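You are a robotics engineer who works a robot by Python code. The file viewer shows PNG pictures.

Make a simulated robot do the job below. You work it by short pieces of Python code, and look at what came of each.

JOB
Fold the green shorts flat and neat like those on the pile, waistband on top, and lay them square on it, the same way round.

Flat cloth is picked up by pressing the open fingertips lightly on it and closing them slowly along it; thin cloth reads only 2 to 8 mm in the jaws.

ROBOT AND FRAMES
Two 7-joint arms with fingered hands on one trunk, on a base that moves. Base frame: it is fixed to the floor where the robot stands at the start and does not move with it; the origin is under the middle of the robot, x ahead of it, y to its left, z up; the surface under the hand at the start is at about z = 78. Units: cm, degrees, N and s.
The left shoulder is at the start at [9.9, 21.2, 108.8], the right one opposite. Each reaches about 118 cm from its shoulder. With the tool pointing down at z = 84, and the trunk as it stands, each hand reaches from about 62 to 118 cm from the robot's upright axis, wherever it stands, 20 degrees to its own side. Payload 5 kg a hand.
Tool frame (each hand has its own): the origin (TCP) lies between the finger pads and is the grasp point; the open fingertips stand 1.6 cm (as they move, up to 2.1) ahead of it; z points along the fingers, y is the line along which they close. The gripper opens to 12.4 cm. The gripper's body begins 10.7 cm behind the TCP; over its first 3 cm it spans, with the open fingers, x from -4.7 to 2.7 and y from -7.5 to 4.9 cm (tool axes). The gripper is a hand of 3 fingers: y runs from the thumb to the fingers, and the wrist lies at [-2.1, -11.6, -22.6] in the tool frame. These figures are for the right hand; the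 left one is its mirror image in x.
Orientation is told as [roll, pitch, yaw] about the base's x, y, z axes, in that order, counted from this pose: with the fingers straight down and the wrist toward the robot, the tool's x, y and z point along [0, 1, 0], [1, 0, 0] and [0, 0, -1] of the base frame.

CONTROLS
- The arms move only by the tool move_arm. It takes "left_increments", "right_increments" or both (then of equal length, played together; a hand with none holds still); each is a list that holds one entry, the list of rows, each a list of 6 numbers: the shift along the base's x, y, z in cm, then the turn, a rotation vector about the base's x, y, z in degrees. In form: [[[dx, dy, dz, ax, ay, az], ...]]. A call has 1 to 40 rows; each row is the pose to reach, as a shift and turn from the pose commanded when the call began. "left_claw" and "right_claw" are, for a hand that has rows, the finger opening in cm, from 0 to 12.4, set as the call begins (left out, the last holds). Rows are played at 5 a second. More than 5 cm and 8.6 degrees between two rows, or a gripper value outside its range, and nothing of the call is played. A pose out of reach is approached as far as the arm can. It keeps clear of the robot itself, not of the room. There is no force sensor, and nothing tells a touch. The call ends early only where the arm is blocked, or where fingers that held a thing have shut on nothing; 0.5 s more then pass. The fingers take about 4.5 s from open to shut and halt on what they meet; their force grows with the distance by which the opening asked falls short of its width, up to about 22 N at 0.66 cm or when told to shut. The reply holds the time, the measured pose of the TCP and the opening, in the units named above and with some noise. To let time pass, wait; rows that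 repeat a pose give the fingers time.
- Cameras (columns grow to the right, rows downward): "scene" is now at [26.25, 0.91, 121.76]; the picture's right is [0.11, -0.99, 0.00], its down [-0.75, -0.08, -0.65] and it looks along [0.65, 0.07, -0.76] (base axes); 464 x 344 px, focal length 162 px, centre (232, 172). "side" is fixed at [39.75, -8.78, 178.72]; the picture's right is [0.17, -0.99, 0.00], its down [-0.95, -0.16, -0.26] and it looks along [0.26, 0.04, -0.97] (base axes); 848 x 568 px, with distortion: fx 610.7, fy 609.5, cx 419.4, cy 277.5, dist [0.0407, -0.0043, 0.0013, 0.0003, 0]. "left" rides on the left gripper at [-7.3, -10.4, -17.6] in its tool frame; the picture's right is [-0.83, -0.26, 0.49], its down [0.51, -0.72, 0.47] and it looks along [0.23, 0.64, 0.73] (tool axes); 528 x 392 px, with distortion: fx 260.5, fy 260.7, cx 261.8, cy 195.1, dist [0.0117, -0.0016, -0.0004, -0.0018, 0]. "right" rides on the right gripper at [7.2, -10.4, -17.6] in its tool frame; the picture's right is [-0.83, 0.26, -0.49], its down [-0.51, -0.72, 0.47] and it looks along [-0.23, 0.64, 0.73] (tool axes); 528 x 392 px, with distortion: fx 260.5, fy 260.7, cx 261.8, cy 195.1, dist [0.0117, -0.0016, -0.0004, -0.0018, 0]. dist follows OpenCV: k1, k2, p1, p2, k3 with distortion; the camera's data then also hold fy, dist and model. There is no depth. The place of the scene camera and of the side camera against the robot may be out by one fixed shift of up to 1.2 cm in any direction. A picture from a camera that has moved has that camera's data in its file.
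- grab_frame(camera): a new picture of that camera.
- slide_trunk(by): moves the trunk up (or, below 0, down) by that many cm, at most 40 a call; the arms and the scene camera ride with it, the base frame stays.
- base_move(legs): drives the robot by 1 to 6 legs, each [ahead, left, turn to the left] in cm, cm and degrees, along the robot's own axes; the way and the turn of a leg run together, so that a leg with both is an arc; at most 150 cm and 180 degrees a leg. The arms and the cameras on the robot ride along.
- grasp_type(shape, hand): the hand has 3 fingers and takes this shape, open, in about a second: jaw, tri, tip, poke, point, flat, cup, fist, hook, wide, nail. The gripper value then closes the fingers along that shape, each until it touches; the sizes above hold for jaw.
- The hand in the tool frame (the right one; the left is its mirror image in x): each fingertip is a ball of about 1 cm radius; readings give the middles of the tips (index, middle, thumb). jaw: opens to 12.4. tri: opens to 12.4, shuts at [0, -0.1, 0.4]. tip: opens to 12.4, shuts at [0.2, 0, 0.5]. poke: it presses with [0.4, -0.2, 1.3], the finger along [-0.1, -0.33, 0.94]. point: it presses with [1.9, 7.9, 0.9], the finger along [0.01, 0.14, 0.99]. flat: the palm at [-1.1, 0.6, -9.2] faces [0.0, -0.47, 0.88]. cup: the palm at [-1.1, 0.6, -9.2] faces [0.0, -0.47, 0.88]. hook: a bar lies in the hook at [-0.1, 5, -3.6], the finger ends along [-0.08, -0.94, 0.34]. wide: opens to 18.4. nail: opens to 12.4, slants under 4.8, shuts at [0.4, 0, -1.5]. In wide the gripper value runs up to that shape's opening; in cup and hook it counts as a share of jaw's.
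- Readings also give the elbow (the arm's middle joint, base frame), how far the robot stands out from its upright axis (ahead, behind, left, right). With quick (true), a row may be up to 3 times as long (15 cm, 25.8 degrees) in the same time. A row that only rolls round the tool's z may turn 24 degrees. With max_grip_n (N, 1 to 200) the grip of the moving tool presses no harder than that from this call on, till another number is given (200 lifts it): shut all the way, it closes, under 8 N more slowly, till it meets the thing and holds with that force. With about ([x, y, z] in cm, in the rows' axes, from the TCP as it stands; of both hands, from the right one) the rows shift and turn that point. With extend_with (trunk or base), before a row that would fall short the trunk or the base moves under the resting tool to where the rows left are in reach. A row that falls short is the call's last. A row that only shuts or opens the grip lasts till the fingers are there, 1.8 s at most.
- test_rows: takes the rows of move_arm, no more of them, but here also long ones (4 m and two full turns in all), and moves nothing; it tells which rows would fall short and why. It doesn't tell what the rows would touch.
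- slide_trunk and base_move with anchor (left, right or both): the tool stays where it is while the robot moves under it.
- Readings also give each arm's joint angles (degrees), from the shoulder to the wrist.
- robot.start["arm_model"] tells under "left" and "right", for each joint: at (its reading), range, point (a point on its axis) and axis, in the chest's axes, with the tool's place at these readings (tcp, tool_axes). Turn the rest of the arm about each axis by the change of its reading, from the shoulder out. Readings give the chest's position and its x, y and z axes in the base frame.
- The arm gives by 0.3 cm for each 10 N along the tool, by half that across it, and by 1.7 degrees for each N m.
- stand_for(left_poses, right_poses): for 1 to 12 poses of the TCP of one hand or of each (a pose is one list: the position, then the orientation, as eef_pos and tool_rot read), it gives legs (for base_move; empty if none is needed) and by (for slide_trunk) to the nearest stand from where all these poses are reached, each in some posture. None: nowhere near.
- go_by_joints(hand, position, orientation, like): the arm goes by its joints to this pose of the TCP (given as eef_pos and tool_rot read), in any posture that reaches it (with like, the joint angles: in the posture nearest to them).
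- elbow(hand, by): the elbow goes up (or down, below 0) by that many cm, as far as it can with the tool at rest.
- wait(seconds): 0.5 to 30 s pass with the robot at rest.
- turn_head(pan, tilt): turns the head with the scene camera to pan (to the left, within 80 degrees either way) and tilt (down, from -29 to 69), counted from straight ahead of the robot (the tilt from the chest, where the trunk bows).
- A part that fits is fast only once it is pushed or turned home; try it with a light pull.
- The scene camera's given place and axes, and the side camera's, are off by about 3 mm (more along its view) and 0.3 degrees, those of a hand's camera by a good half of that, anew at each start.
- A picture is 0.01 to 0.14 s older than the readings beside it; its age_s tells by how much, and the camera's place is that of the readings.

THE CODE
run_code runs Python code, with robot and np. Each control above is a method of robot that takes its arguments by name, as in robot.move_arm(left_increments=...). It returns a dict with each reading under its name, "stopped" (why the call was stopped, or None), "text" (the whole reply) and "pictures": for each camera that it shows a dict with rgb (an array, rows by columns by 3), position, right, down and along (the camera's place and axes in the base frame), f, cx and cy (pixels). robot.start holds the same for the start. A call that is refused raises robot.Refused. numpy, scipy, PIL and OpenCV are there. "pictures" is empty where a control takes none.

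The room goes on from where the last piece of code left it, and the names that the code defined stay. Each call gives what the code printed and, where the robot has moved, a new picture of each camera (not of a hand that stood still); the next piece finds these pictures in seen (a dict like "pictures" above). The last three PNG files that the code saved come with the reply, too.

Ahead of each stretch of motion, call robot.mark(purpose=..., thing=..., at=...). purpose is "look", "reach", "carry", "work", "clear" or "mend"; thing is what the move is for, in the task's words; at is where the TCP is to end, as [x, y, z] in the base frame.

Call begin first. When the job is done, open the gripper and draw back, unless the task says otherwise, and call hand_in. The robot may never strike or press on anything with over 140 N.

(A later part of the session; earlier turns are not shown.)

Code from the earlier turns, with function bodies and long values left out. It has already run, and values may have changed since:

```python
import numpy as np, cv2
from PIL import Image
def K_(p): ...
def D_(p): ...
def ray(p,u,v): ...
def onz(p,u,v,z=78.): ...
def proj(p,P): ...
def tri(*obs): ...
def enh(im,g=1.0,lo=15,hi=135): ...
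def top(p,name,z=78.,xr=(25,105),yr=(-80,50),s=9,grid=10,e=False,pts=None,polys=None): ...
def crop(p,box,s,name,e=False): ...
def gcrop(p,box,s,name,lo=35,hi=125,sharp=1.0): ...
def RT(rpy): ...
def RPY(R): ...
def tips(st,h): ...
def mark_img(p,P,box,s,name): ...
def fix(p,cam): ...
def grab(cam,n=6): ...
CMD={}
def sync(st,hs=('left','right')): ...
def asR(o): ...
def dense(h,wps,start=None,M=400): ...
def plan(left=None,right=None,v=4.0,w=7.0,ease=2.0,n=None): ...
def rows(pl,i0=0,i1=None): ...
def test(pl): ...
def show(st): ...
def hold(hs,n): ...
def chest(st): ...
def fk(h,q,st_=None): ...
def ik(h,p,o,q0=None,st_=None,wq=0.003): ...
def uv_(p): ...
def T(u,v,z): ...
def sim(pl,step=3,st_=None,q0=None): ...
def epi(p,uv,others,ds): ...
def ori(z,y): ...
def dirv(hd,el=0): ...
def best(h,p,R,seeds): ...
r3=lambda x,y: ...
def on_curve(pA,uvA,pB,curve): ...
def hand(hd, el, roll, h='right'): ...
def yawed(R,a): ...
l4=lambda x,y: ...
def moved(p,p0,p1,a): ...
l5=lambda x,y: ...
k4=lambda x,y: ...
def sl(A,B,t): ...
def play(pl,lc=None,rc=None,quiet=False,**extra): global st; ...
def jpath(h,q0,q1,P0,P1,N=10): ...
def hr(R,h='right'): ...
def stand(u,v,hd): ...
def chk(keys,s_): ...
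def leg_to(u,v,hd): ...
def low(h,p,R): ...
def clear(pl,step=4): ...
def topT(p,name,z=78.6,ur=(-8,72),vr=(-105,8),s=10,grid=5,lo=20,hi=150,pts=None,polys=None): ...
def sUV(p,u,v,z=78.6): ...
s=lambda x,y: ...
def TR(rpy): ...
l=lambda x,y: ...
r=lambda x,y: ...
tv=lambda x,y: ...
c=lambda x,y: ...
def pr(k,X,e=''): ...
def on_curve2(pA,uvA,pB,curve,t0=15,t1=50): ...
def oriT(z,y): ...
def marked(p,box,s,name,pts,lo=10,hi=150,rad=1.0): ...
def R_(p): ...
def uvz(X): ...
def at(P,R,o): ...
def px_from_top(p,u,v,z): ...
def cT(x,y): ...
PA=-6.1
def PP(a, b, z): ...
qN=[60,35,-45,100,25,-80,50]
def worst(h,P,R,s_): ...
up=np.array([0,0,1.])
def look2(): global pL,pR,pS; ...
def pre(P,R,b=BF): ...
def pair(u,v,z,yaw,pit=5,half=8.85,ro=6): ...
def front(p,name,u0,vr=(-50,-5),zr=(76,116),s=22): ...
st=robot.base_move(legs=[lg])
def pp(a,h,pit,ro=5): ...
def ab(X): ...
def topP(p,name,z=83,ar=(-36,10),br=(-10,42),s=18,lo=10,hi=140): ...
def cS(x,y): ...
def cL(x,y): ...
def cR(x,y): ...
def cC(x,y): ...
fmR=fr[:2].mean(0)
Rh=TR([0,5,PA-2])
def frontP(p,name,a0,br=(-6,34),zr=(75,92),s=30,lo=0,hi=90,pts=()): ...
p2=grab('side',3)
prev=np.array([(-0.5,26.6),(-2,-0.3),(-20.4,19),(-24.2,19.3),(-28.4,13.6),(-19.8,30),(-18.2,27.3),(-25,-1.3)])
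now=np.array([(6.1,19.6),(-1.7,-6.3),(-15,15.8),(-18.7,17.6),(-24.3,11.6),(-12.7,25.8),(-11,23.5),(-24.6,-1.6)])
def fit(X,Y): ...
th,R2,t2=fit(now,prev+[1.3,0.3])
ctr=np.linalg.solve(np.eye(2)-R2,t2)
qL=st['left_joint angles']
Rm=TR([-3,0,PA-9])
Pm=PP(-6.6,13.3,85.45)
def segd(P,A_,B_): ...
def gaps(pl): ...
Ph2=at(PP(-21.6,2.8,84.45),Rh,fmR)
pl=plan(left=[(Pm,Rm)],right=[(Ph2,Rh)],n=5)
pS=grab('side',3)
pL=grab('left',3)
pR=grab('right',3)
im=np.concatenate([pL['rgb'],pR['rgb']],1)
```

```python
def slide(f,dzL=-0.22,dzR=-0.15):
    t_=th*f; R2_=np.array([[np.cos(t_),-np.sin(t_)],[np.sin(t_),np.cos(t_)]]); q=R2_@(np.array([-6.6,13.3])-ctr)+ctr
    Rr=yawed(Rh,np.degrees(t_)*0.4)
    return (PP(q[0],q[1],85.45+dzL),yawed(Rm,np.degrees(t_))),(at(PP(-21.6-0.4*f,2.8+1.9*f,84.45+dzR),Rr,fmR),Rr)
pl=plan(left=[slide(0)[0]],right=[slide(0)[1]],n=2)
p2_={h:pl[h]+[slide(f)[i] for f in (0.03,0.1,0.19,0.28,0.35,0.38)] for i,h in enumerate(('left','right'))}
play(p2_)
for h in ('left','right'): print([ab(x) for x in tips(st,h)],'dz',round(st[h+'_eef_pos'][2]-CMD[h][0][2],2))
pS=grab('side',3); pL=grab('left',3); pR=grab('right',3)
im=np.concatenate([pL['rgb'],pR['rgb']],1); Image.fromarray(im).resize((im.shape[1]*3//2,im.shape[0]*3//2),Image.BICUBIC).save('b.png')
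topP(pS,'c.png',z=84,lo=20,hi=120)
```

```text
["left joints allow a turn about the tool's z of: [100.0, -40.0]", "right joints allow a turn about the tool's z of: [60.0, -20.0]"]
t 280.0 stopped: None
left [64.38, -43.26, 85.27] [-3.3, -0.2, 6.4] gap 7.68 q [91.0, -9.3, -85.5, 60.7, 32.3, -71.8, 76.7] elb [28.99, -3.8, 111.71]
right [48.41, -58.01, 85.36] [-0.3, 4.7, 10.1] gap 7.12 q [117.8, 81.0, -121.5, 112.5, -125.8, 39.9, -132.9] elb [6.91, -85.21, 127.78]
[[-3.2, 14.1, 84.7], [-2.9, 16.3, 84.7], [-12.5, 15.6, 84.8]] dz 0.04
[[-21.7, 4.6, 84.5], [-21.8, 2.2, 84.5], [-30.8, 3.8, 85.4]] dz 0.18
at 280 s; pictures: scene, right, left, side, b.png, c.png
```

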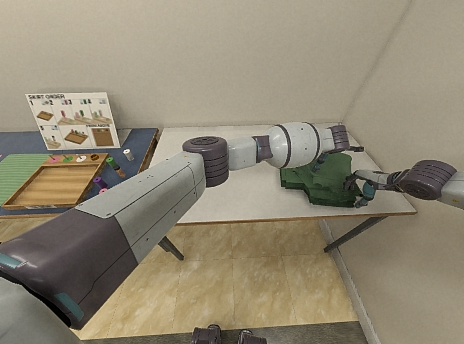

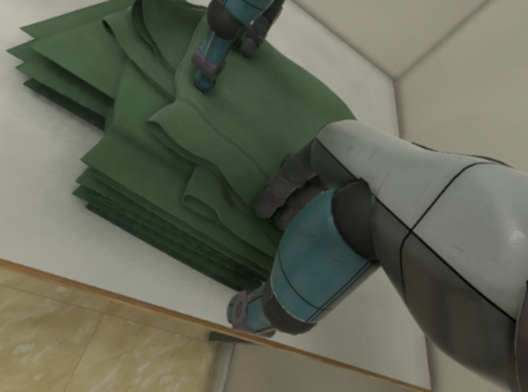

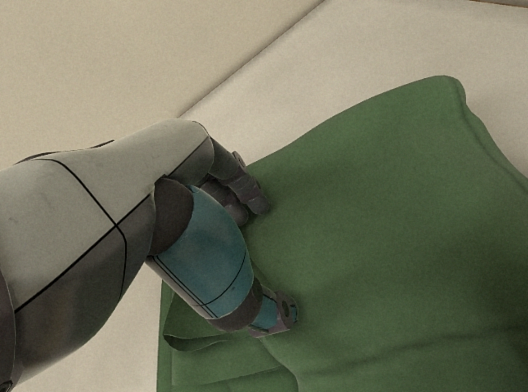

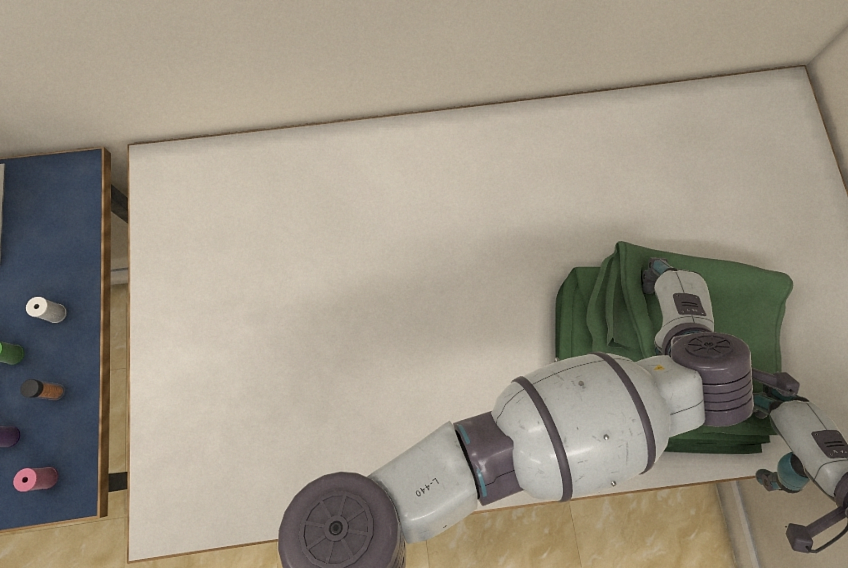

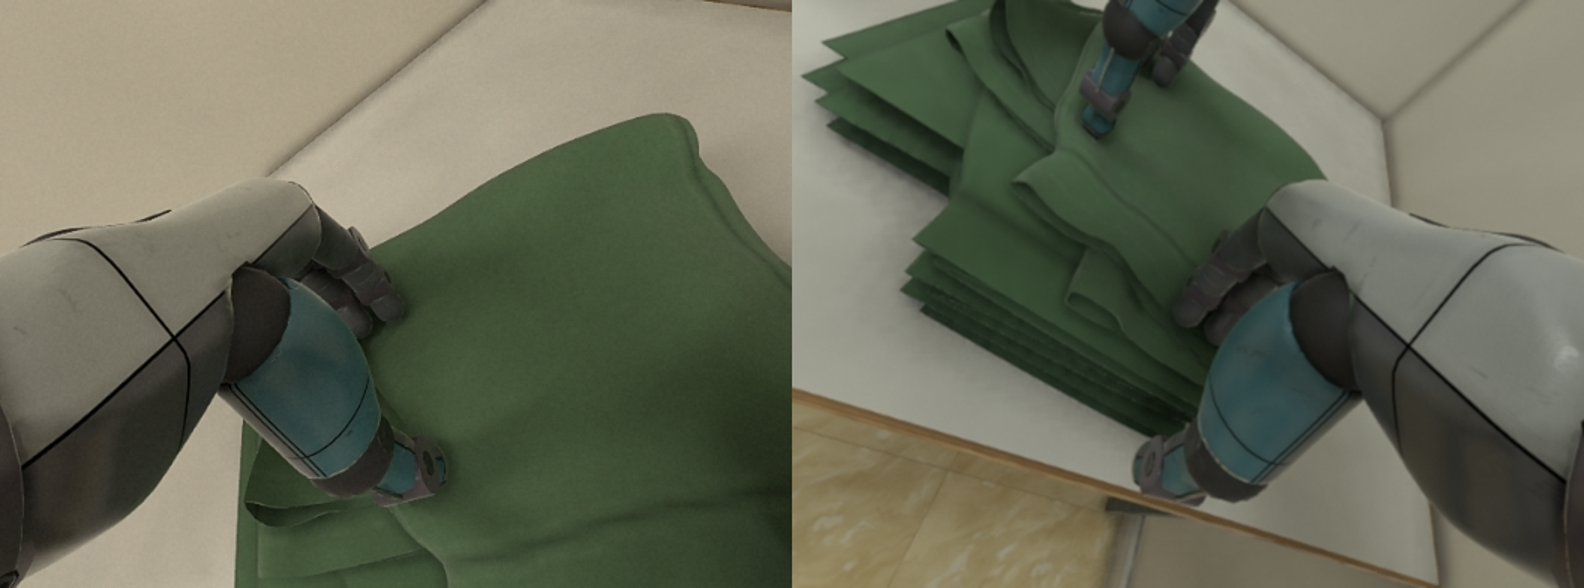

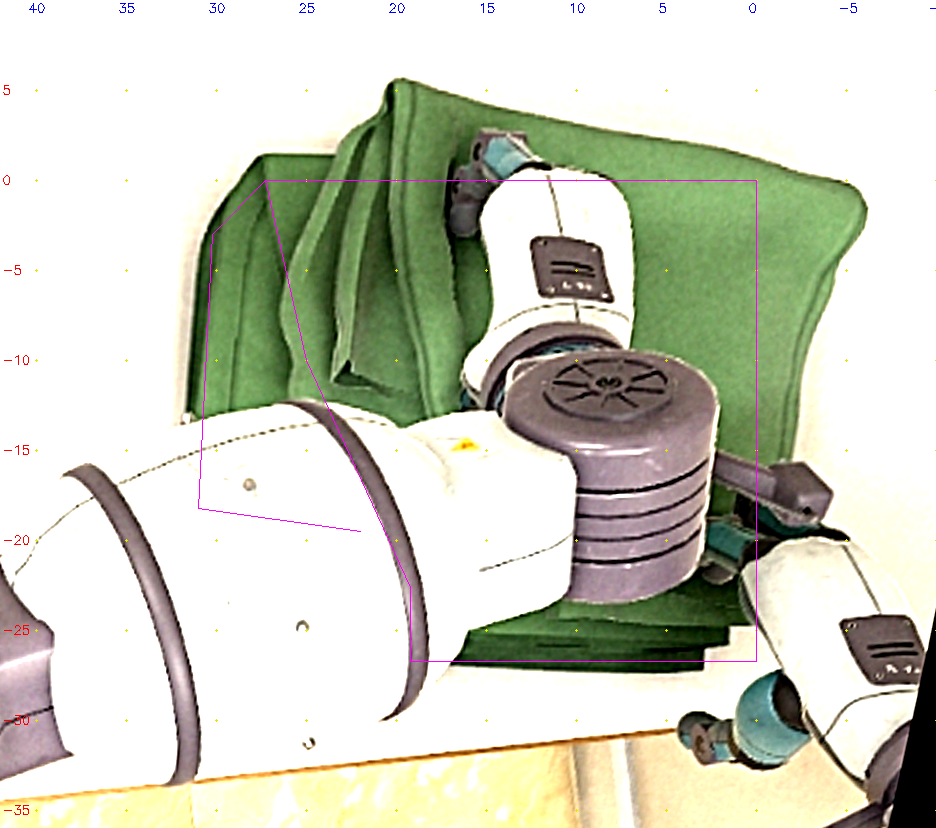

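```python
back={h:[slide(f)[i] for f in (0.33,0.22,0.1,0.02,0)] for i,h in enumerate(('left','right'))}
back['left']+= [slide(0,-0.45)[0],slide(0,-0.65)[0],slide(0,-0.65)[0]]; back['right']+=[slide(0)[1]]*3
play(back,quiet=True)
for h in ('left','right'): print([ab(x) for x in tips(st,h)],'dz',round(st[h+'_eef_pos'][2]-CMD[h][0][2],2),st[h+'_finger_gap'])
pS=grab('side',3); pL=grab('left',3); pR=grab('right',3)
im=np.concatenate([pL['rgb'],pR['rgb']],1); Image.fromarray(im).resize((im.shape[1]*3//2,im.shape[0]*3//2),Image.BICUBIC).save('b.png')
topP(pS,'c.png',z=84,lo=20,hi=120)
```

```text
["left joints allow a turn about the tool's z of: [90.0, -30.0]", "right joints allow a turn about the tool's z of: [60.0, -20.0]"]
[[-2.4, 11.8, 84.6], [-2.2, 14.3, 84.4], [-10.8, 14.0, 84.6]] dz 0.26 6.56
[[-21.7, 4.1, 84.4], [-21.6, 1.6, 84.5], [-30.6, 3.6, 85.4]] dz 0.22 7.04
at 282 s; pictures: scene, right, left, side, b.png, c.png
```

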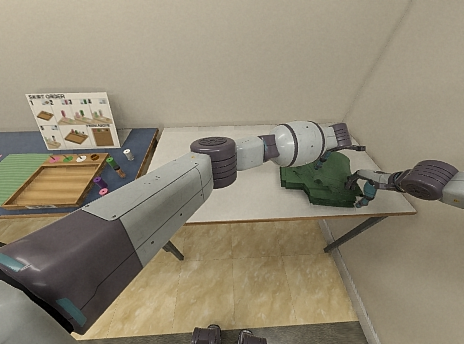

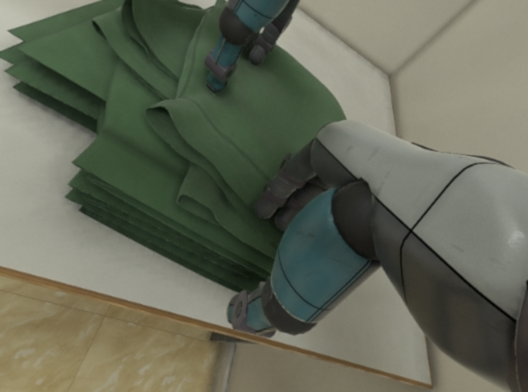

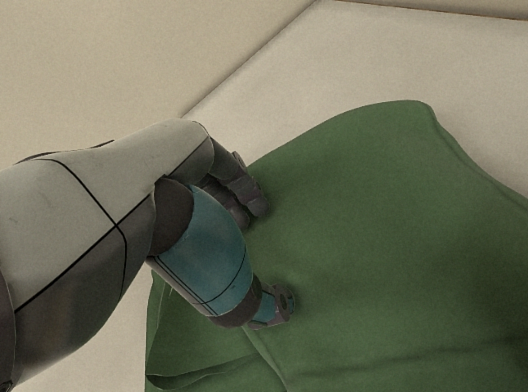

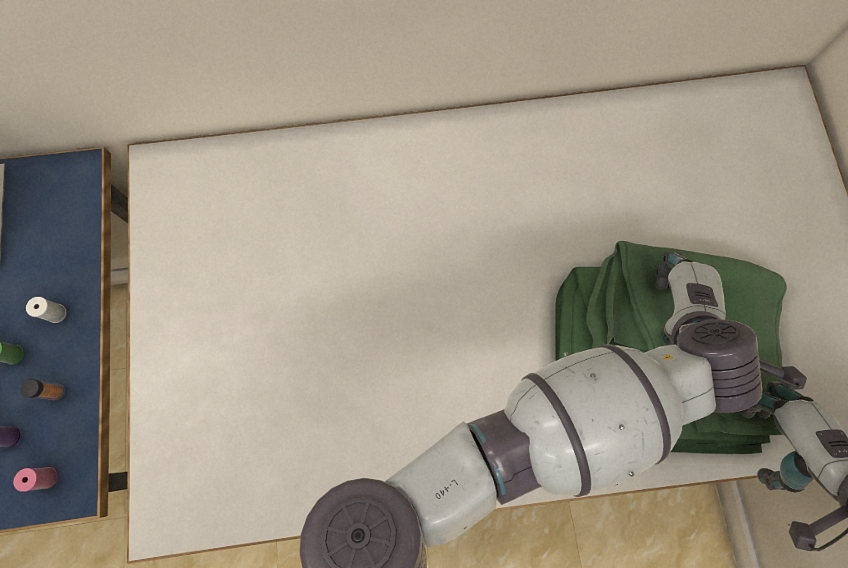

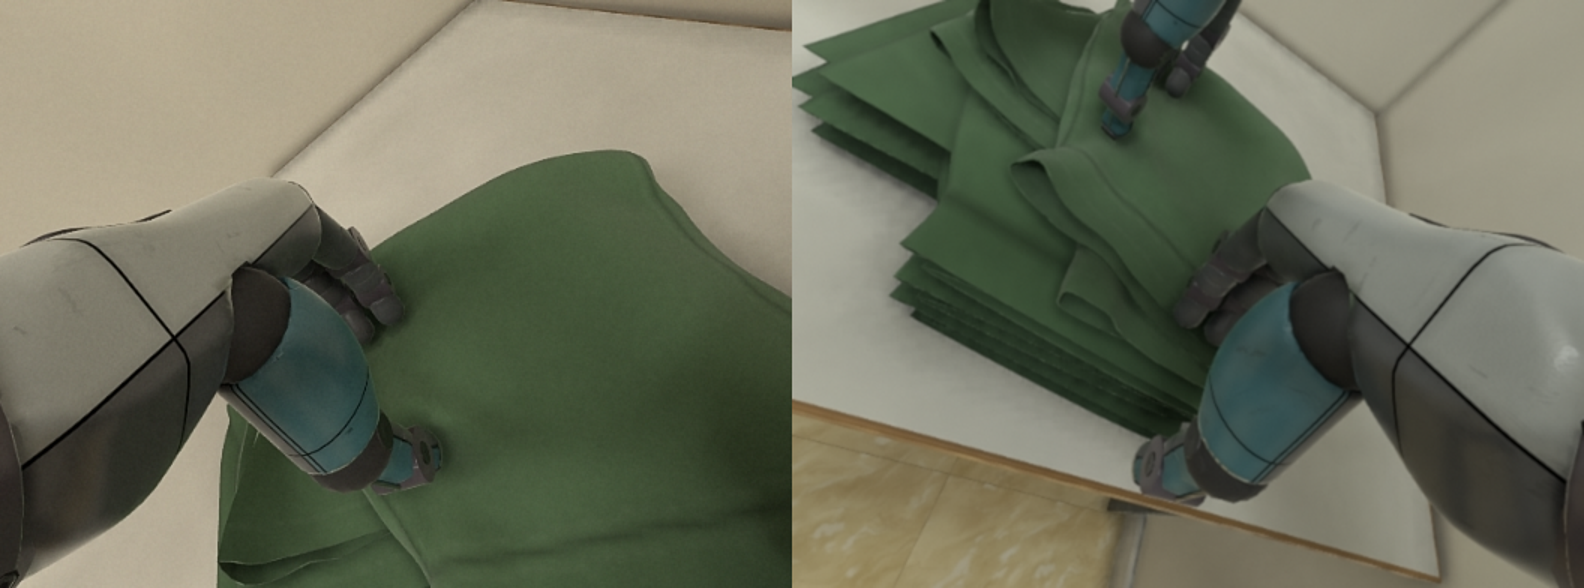

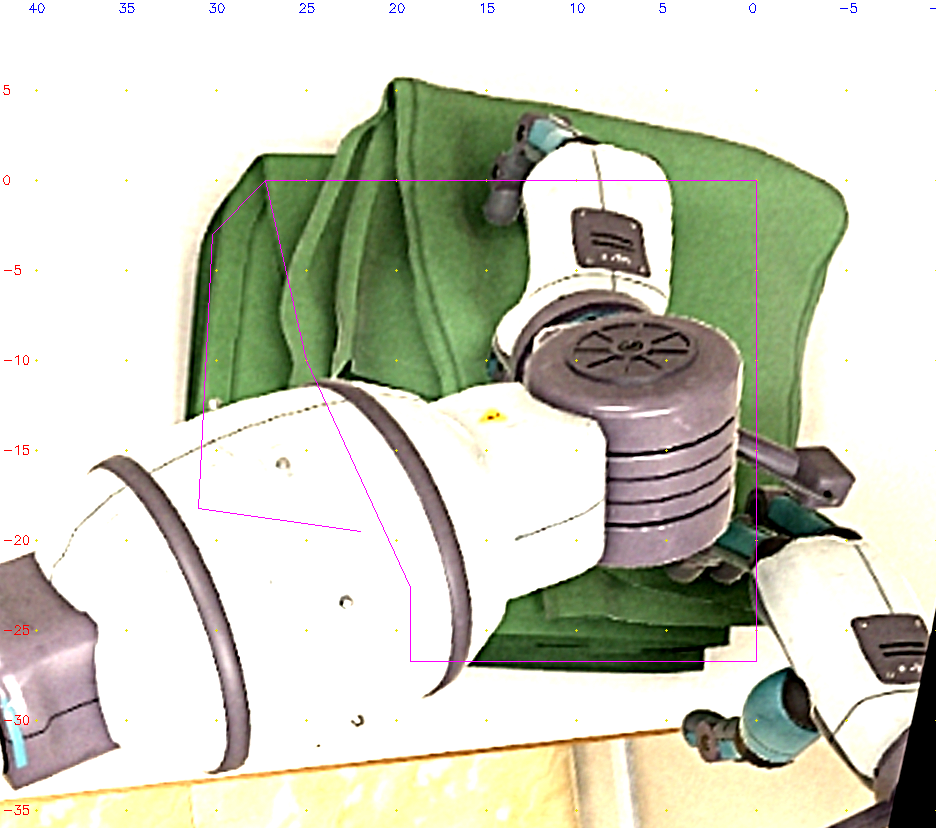

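```python
p2_={h:[slide(f,-0.58,-0.1)[i] for f in (0.02,0.08,0.16,0.24,0.3,0.32)] for i,h in enumerate(('left','right'))}
play(p2_,quiet=True)
for h in ('left','right'): print([ab(x) for x in tips(st,h)],'dz',round(st[h+'_eef_pos'][2]-CMD[h][0][2],2),st[h+'_finger_gap'])
pS=grab('side',3); pL=grab('left',3); pR=grab('right',3)
im=np.concatenate([pL['rgb'],pR['rgb']],1); Image.fromarray(im).resize((im.shape[1]*3//2,im.shape[0]*3//2),Image.BICUBIC).save('b.png')
topP(pS,'c.png',z=84,lo=20,hi=120)
```

```text
["left joints allow a turn about the tool's z of: [100.0, -40.0]", "right joints allow a turn about the tool's z of: [60.0, -20.0]"]
[[-3.2, 13.5, 84.6], [-3.1, 16.0, 84.5], [-11.8, 15.2, 84.6]] dz 0.2 6.56
[[-21.7, 4.6, 84.6], [-21.6, 2.1, 84.5], [-30.7, 3.8, 85.4]] dz 0.16 7.04
at 284 s; pictures: scene, right, left, side, b.png, c.png
```

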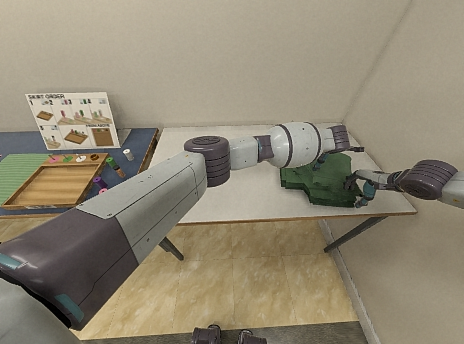

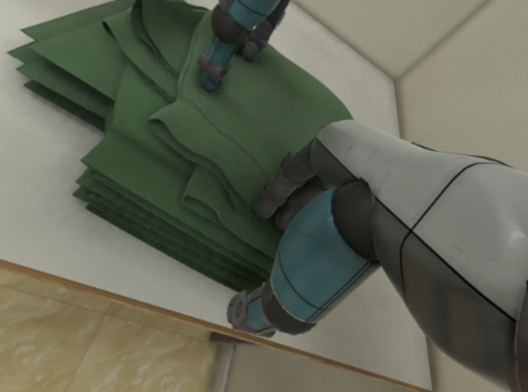

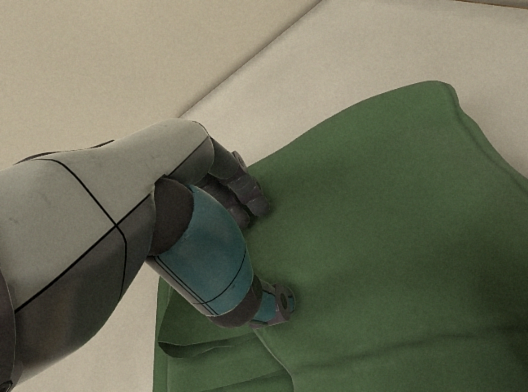

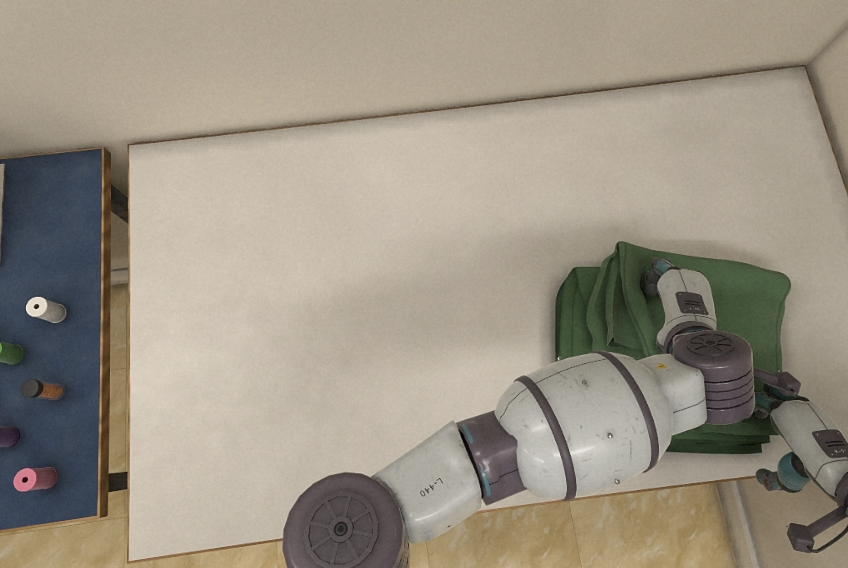

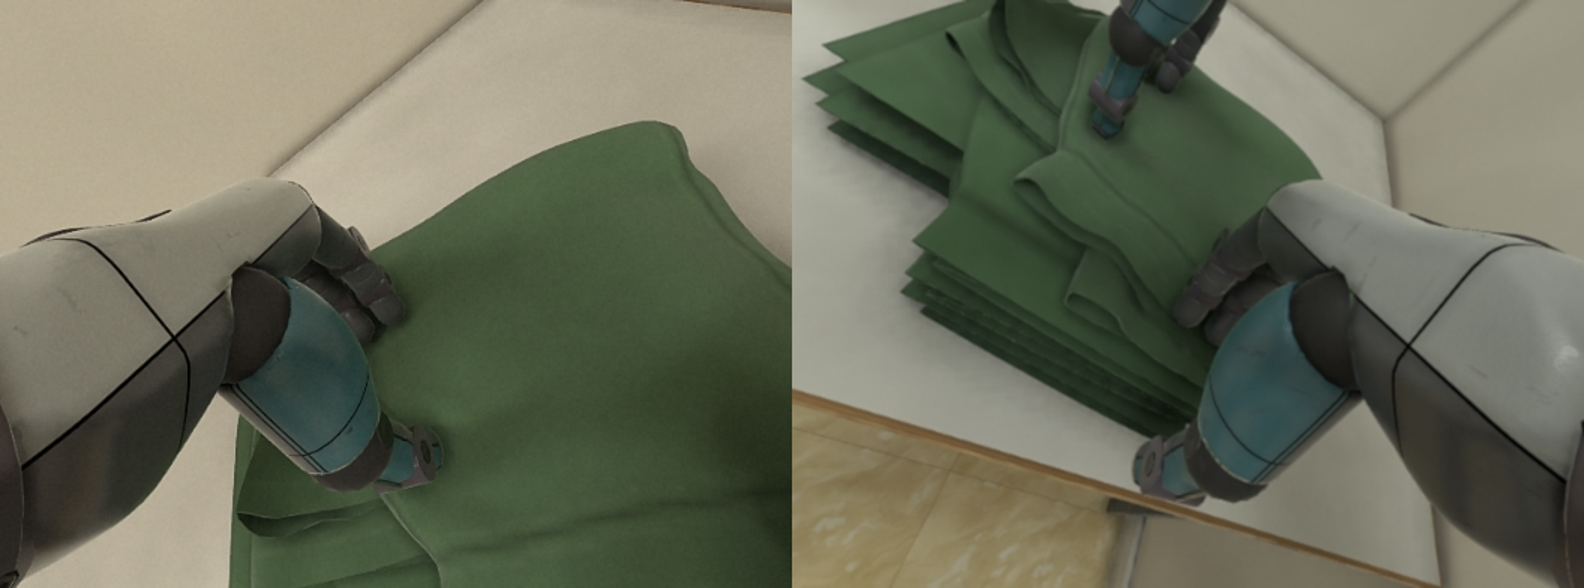

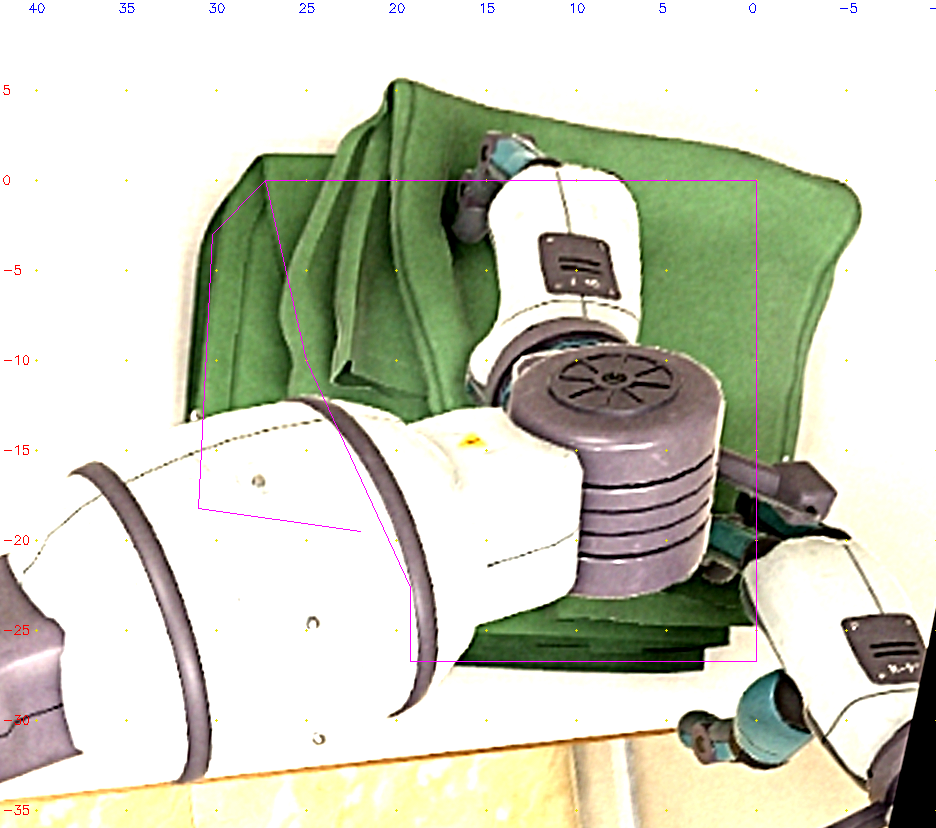

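```python
Rq=TR([0,14,PA-11]); oTR=np.array([0,-4.12,.43])
Pq=at(PP(-1.2,15.2,84.95),Rq,oTR); print(ab(Pq),[ab(Pq+Rq@np.array(o)) for o in ([.8,4.07,.46],[-1.53,3.97,.54])])
back={h:[slide(f,-0.5,-0.05)[i] for f in (0.27,0.17,0.06,0)] for i,h in enumerate(('left','right'))}
sv=dict(CMD)
for h in back: CMD[h]=back[h][-1]
pl=plan(left=[(CMD['left'][0]+4*up,Rm),(PP(-9,26,93),TR([-3,-2,PA-9])),(PP(-15,44,96),TR([-3,-6,PA-10])),(PP(-18,54,96),TR([-3,-8,PA-10]))],
        right=[(CMD['right'][0]+4*up,Rh),(PP(-20,3,92),TR([0,7,PA-4])),(PP(-5,9,92),TR([0,12,PA-9])),(Pq+3.6*up,Rq)],v=3.2,w=7,ease=2)
CMD.update(sv)
for h in pl: pl[h]=back[h]+pl[h]
test(pl); print(gaps(pl)); sim({'right':pl['right']},5)
print(best('right',Pq,Rq,[st['right_joint angles']]),best('right',PP(-2.5,21.5,85.5),TR([0,10,PA+2]),[st['right_joint angles']]))
```

```text
[2.8, 14.4, 84.4] [[6.7, 14.5, 82.9], [6.2, 12.2, 82.9]]
22 rows: every row is in reach
left fingertips at the last pose, as now bent (base frame): [[51.6, -8.0, 96.2], [51.5, -5.6, 96.0], [43.0, -7.2, 95.0]]
right fingertips at the last pose, as now bent (base frame): [[79.2, -41.3, 86.4], [79.2, -43.8, 86.4], [70.4, -42.1, 88.7]]
[12.2 10.3 18.5 24.5]
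right 0 [ 48. -58.  85.] [ 0.  5. 10.] q [ 105.   82. -107.  112. -125.   42. -136.] err 0.0 0.0 elb [  6. -85. 126.] wr [ 39. -62. 109.]
right 5 [ 49. -58.  88.] [-0.  5.  9.] q [ 101.   83.  -99.  113. -122.   46. -137.] err 0.0 0.0 elb [  5. -86. 126.] wr [ 40. -62. 112.]
right 10 [ 55. -58.  92.] [0. 7. 7.] q [ 102.   77.  -94.  106. -115.   52. -141.] err 0.0 0.0 elb [ 10. -84. 126.] wr [ 46. -61. 116.]
right 15 [ 65. -51.  92.] [ 0. 11.  3.] q [ 105.   61.  -94.   89. -110.   58. -140.] err 0.0 0.0 elb [ 21. -77. 125.] wr [ 58. -54. 116.]
right 20 [ 75. -43.  88.] [ 0. 14. -0.] q [ 104.   43.  -95.   68. -107.   59. -141.] err 0.0 0.0 elb [ 31. -65. 123.] wr [ 69. -45. 113.]
right 21 [ 75. -42.  88.] [-0. 14. -0.] q [ 104.   42.  -96.   67. -106.   58. -141.] err 0.0 0.0 elb [ 31. -65. 123.] wr [ 69. -44. 113.]
q[106, 41, -104, 65, -102, 52, -140] elb[32, -63, 123] wr[69, -44, 109] q[108, 45, -107, 83, -110, 48, -137] elb[30, -67, 125] wr[62, -40, 110]
at 284 s; pictures: scene, side
```

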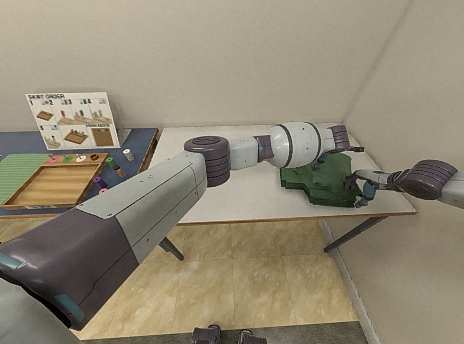

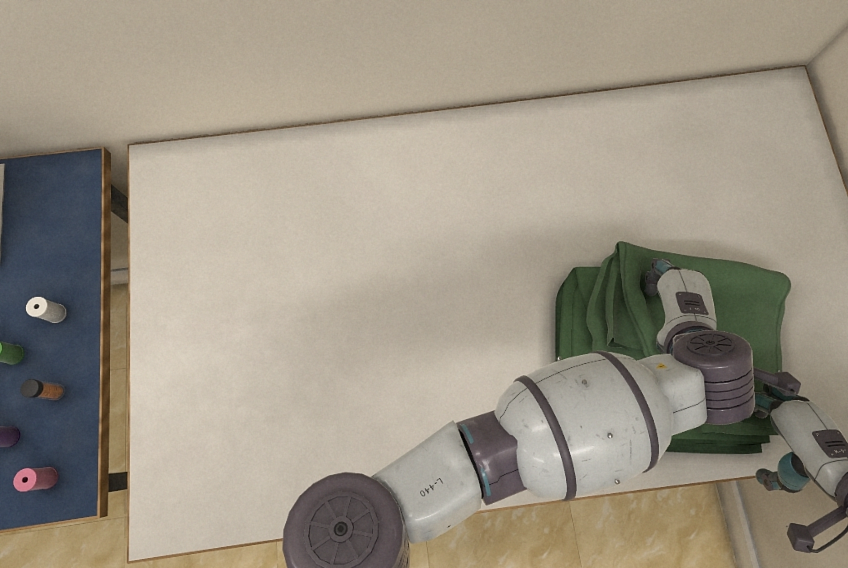

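```python
play(back,quiet=True)
robot.mark(purpose='mend',thing='green shorts: grip the fold to draw them square again',at=Pq.tolist())
pl=plan(left=[(CMD['left'][0]+4*up,Rm),(PP(-9,26,93),TR([-3,-2,PA-11])),(PP(-13,39,95.5),TR([-3,-8,PA-18])),(PP(-16,47,96),TR([-3,-12,PA-24]))],
        right=[(CMD['right'][0]+4*up,Rh),(PP(-20,3,92),TR([0,7,PA-4])),(PP(-5,9,92),TR([0,12,PA-9])),(Pq+3.8*up,Rq)],v=3.2,w=7,ease=2)
print(gaps(pl))
play(pl,rc=6.0)
print([ab(x) for x in tips(st,'right')])
pS=grab('side',6); pL=grab('left',6); pR=grab('right',6)
im=np.concatenate([pL['rgb'],pR['rgb']],1); Image.fromarray(im).resize((im.shape[1]*3//2,im.shape[0]*3//2),Image.BICUBIC).save('b.png')
topP(pS,'c.png',z=84,lo=20,hi=120,ar=(-32,14))
```

```text
["left joints allow a turn about the tool's z of: [90.0, -30.0]", "right joints allow a turn about the tool's z of: [60.0, -20.0]"]
[12.4 10.3 18.7 24.8]
["left joints allow a turn about the tool's z of: [50.0, -110.0]", "right joints allow a turn about the tool's z of: [90.0, -20.0]"]
t 288.9 stopped: None
left [50.4, -13.67, 96.04] [-3.1, -11.8, -13.1] gap 7.36 q [94.5, 39.2, -86.1, 118.3, 30.9, -64.0, 69.1] elb [18.0, 33.82, 116.59]
right [74.92, -42.16, 88.19] [0.1, 13.8, 0.0] gap 5.96 q [113.7, 40.5, -113.7, 67.2, -95.7, 50.4, -139.5] elb [32.09, -63.51, 127.9]
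[[6.6, 14.6, 86.8], [6.3, 12.1, 86.8], [-1.3, 15.2, 88.8]]
at 289 s; pictures: scene, right, left, side, b.png, c.png
```

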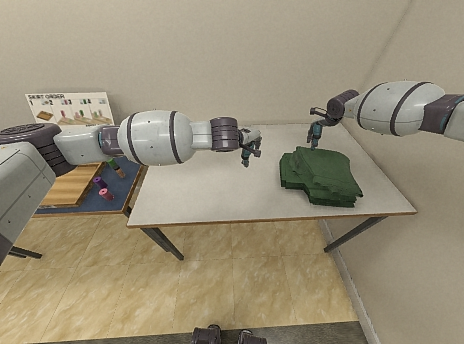

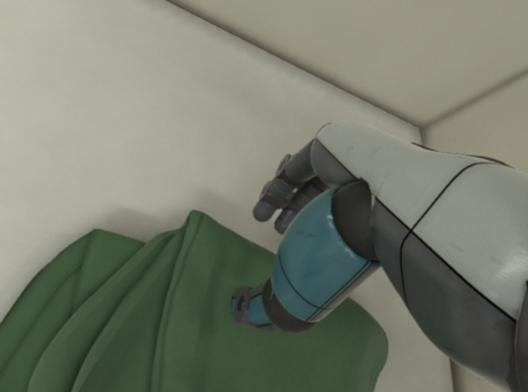

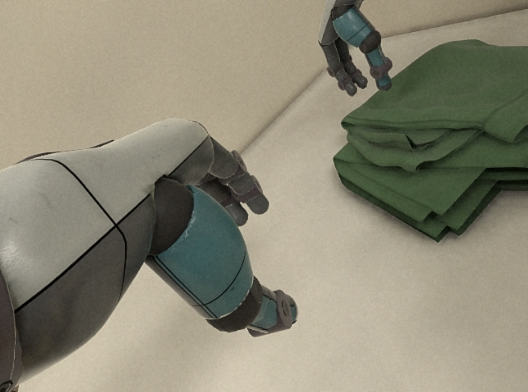

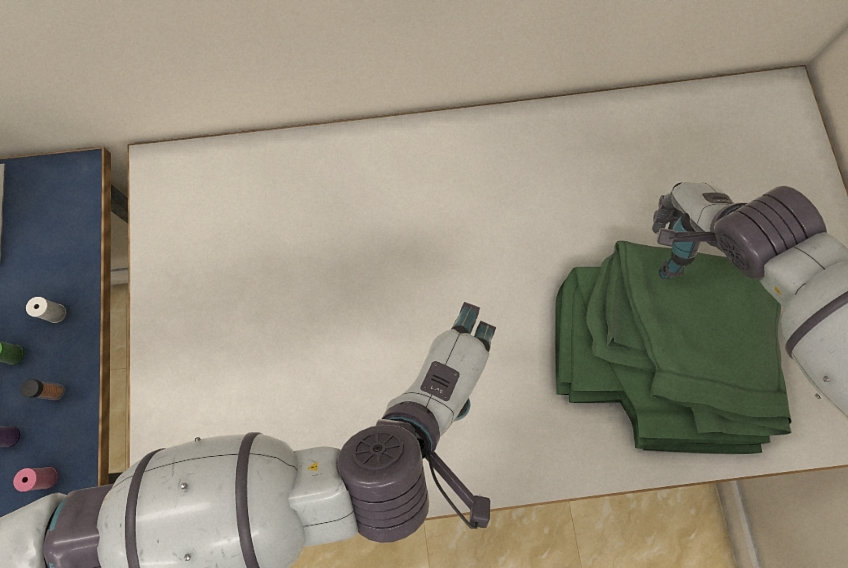

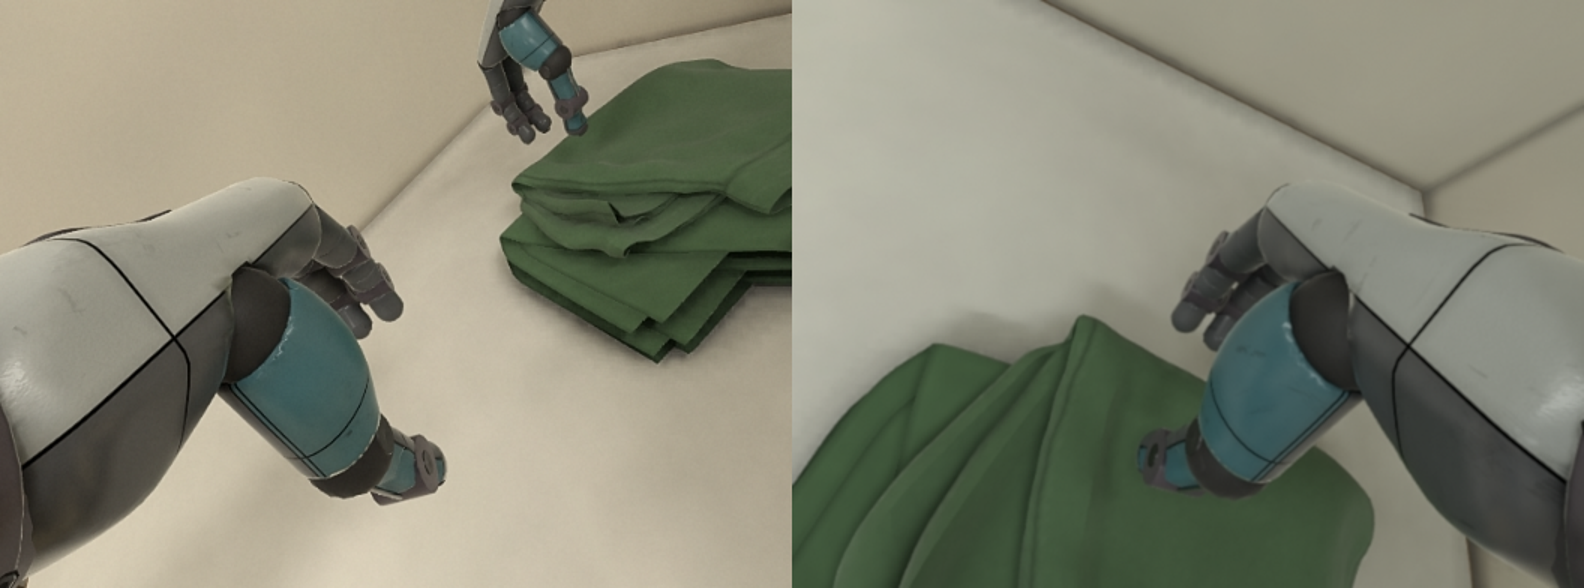

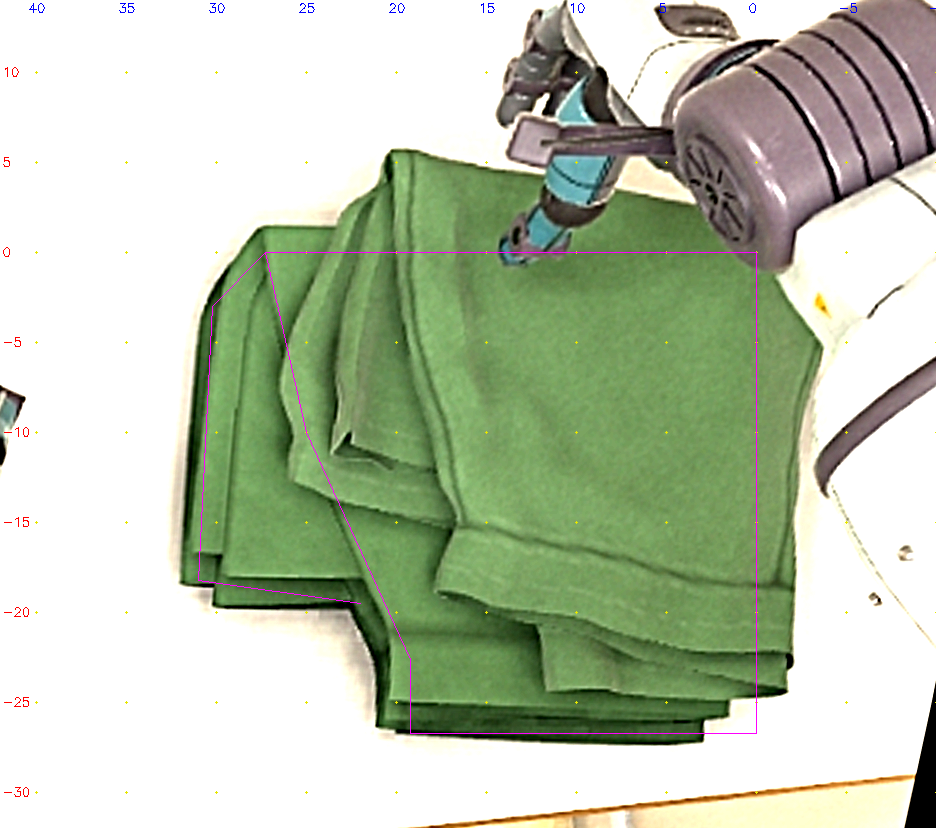

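```python
def cL(x,y): return (pL,x/1.5-.5,y/1.5-.5)
def cR(x,y): return (pR,(x-792)/1.5-.5,y/1.5-.5)
def cP(a,b,z=84): return (pS,)+tuple(proj(pS,PP(a,b,z))[0])
for nm,ob in [('fold L',[cR(1082,317),cL(514,183),cP(5.6,20.1)]),('item corner',[cR(934,344),cL(501,237),cP(1.4,27.4)])]:
    X,e=tri(*ob); print(nm,ab(X),e)
print('fold edge by right cam',[ab(onz(*cR(1200,378),z=z)) for z in (83.5,84.5,85.5)])
print('item edge by right cam',[ab(onz(*cR(1010,362),z=z)) for z in (82,82.5)])
gcrop(pL,(320,20,528,250),5,'a.png',lo=10,hi=130)
```

```text
fold L [5.4, 20.0, 83.7] [0.27, 0.37, 0.26]
item corner [1.7, 27.0, 82.2] [0.26, 0.31, 0.25]
fold edge by right cam [[4.1, 11.5, 83.5], [3.8, 11.9, 84.5], [3.6, 12.4, 85.5]]
item edge by right cam [[1.9, 23.2, 82.0], [1.8, 23.2, 82.5]]
at 289 s; pictures: a.png
```

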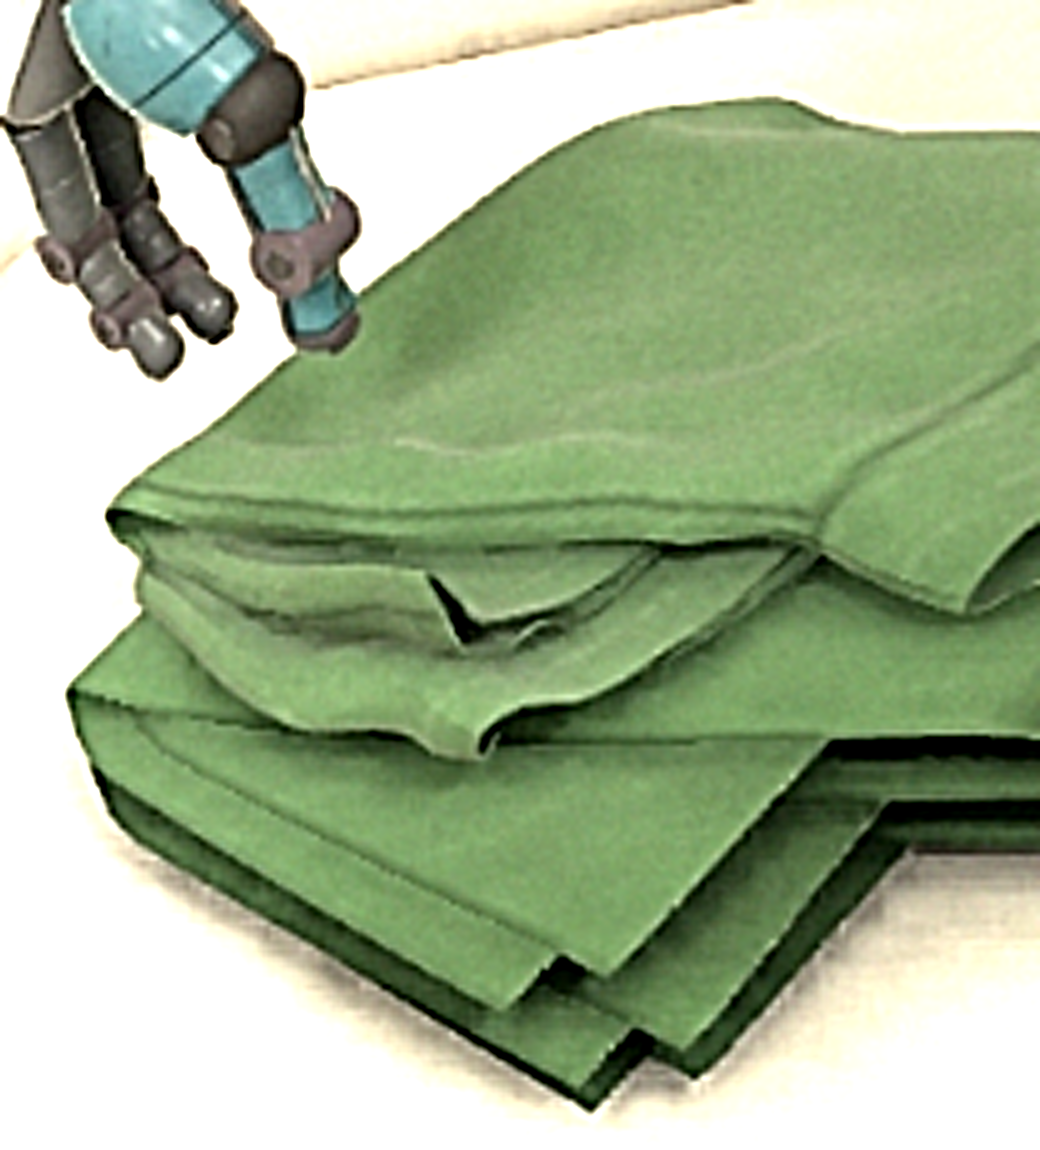

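```python
Rq=TR([0,18,PA-11]); TH=PP(-1.3,15.3,84.9)
Pq=at(TH,Rq,oTR)
pl=plan(right=[(Pq,Rq)],n=6)
play(pl)
print([ab(x) for x in tips(st,'right')],'dz',round(st['right_eef_pos'][2]-Pq[2],2))
pS=grab('side',3); pL=grab('left',6); pR=grab('right',6)
gcrop(pL,(320,20,528,250),4,'a.png',lo=10,hi=130)
gcrop(pR,(60,120,400,392),3,'b.png',lo=10,hi=130)
```

```text
["right joints allow a turn about the tool's z of: [80.0, -10.0]"]
t 290.5 stopped: None
left [50.41, -13.63, 96.03] [-3.1, -11.8, -13.1] gap 7.36 q [94.5, 39.1, -86.1, 118.2, 31.0, -64.1, 69.0] elb [18.0, 33.82, 116.59]
right [74.74, -42.06, 84.05] [-0.2, 18.0, -0.5] gap 5.96 q [109.7, 37.4, -112.5, 60.8, -91.8, 51.8, -144.0] elb [33.21, -61.24, 125.2]
[[6.3, 14.7, 82.4], [6.0, 12.2, 82.4], [-1.4, 15.4, 85.0]] dz 0.01
at 290 s; pictures: scene, right, side, a.png, b.png
```

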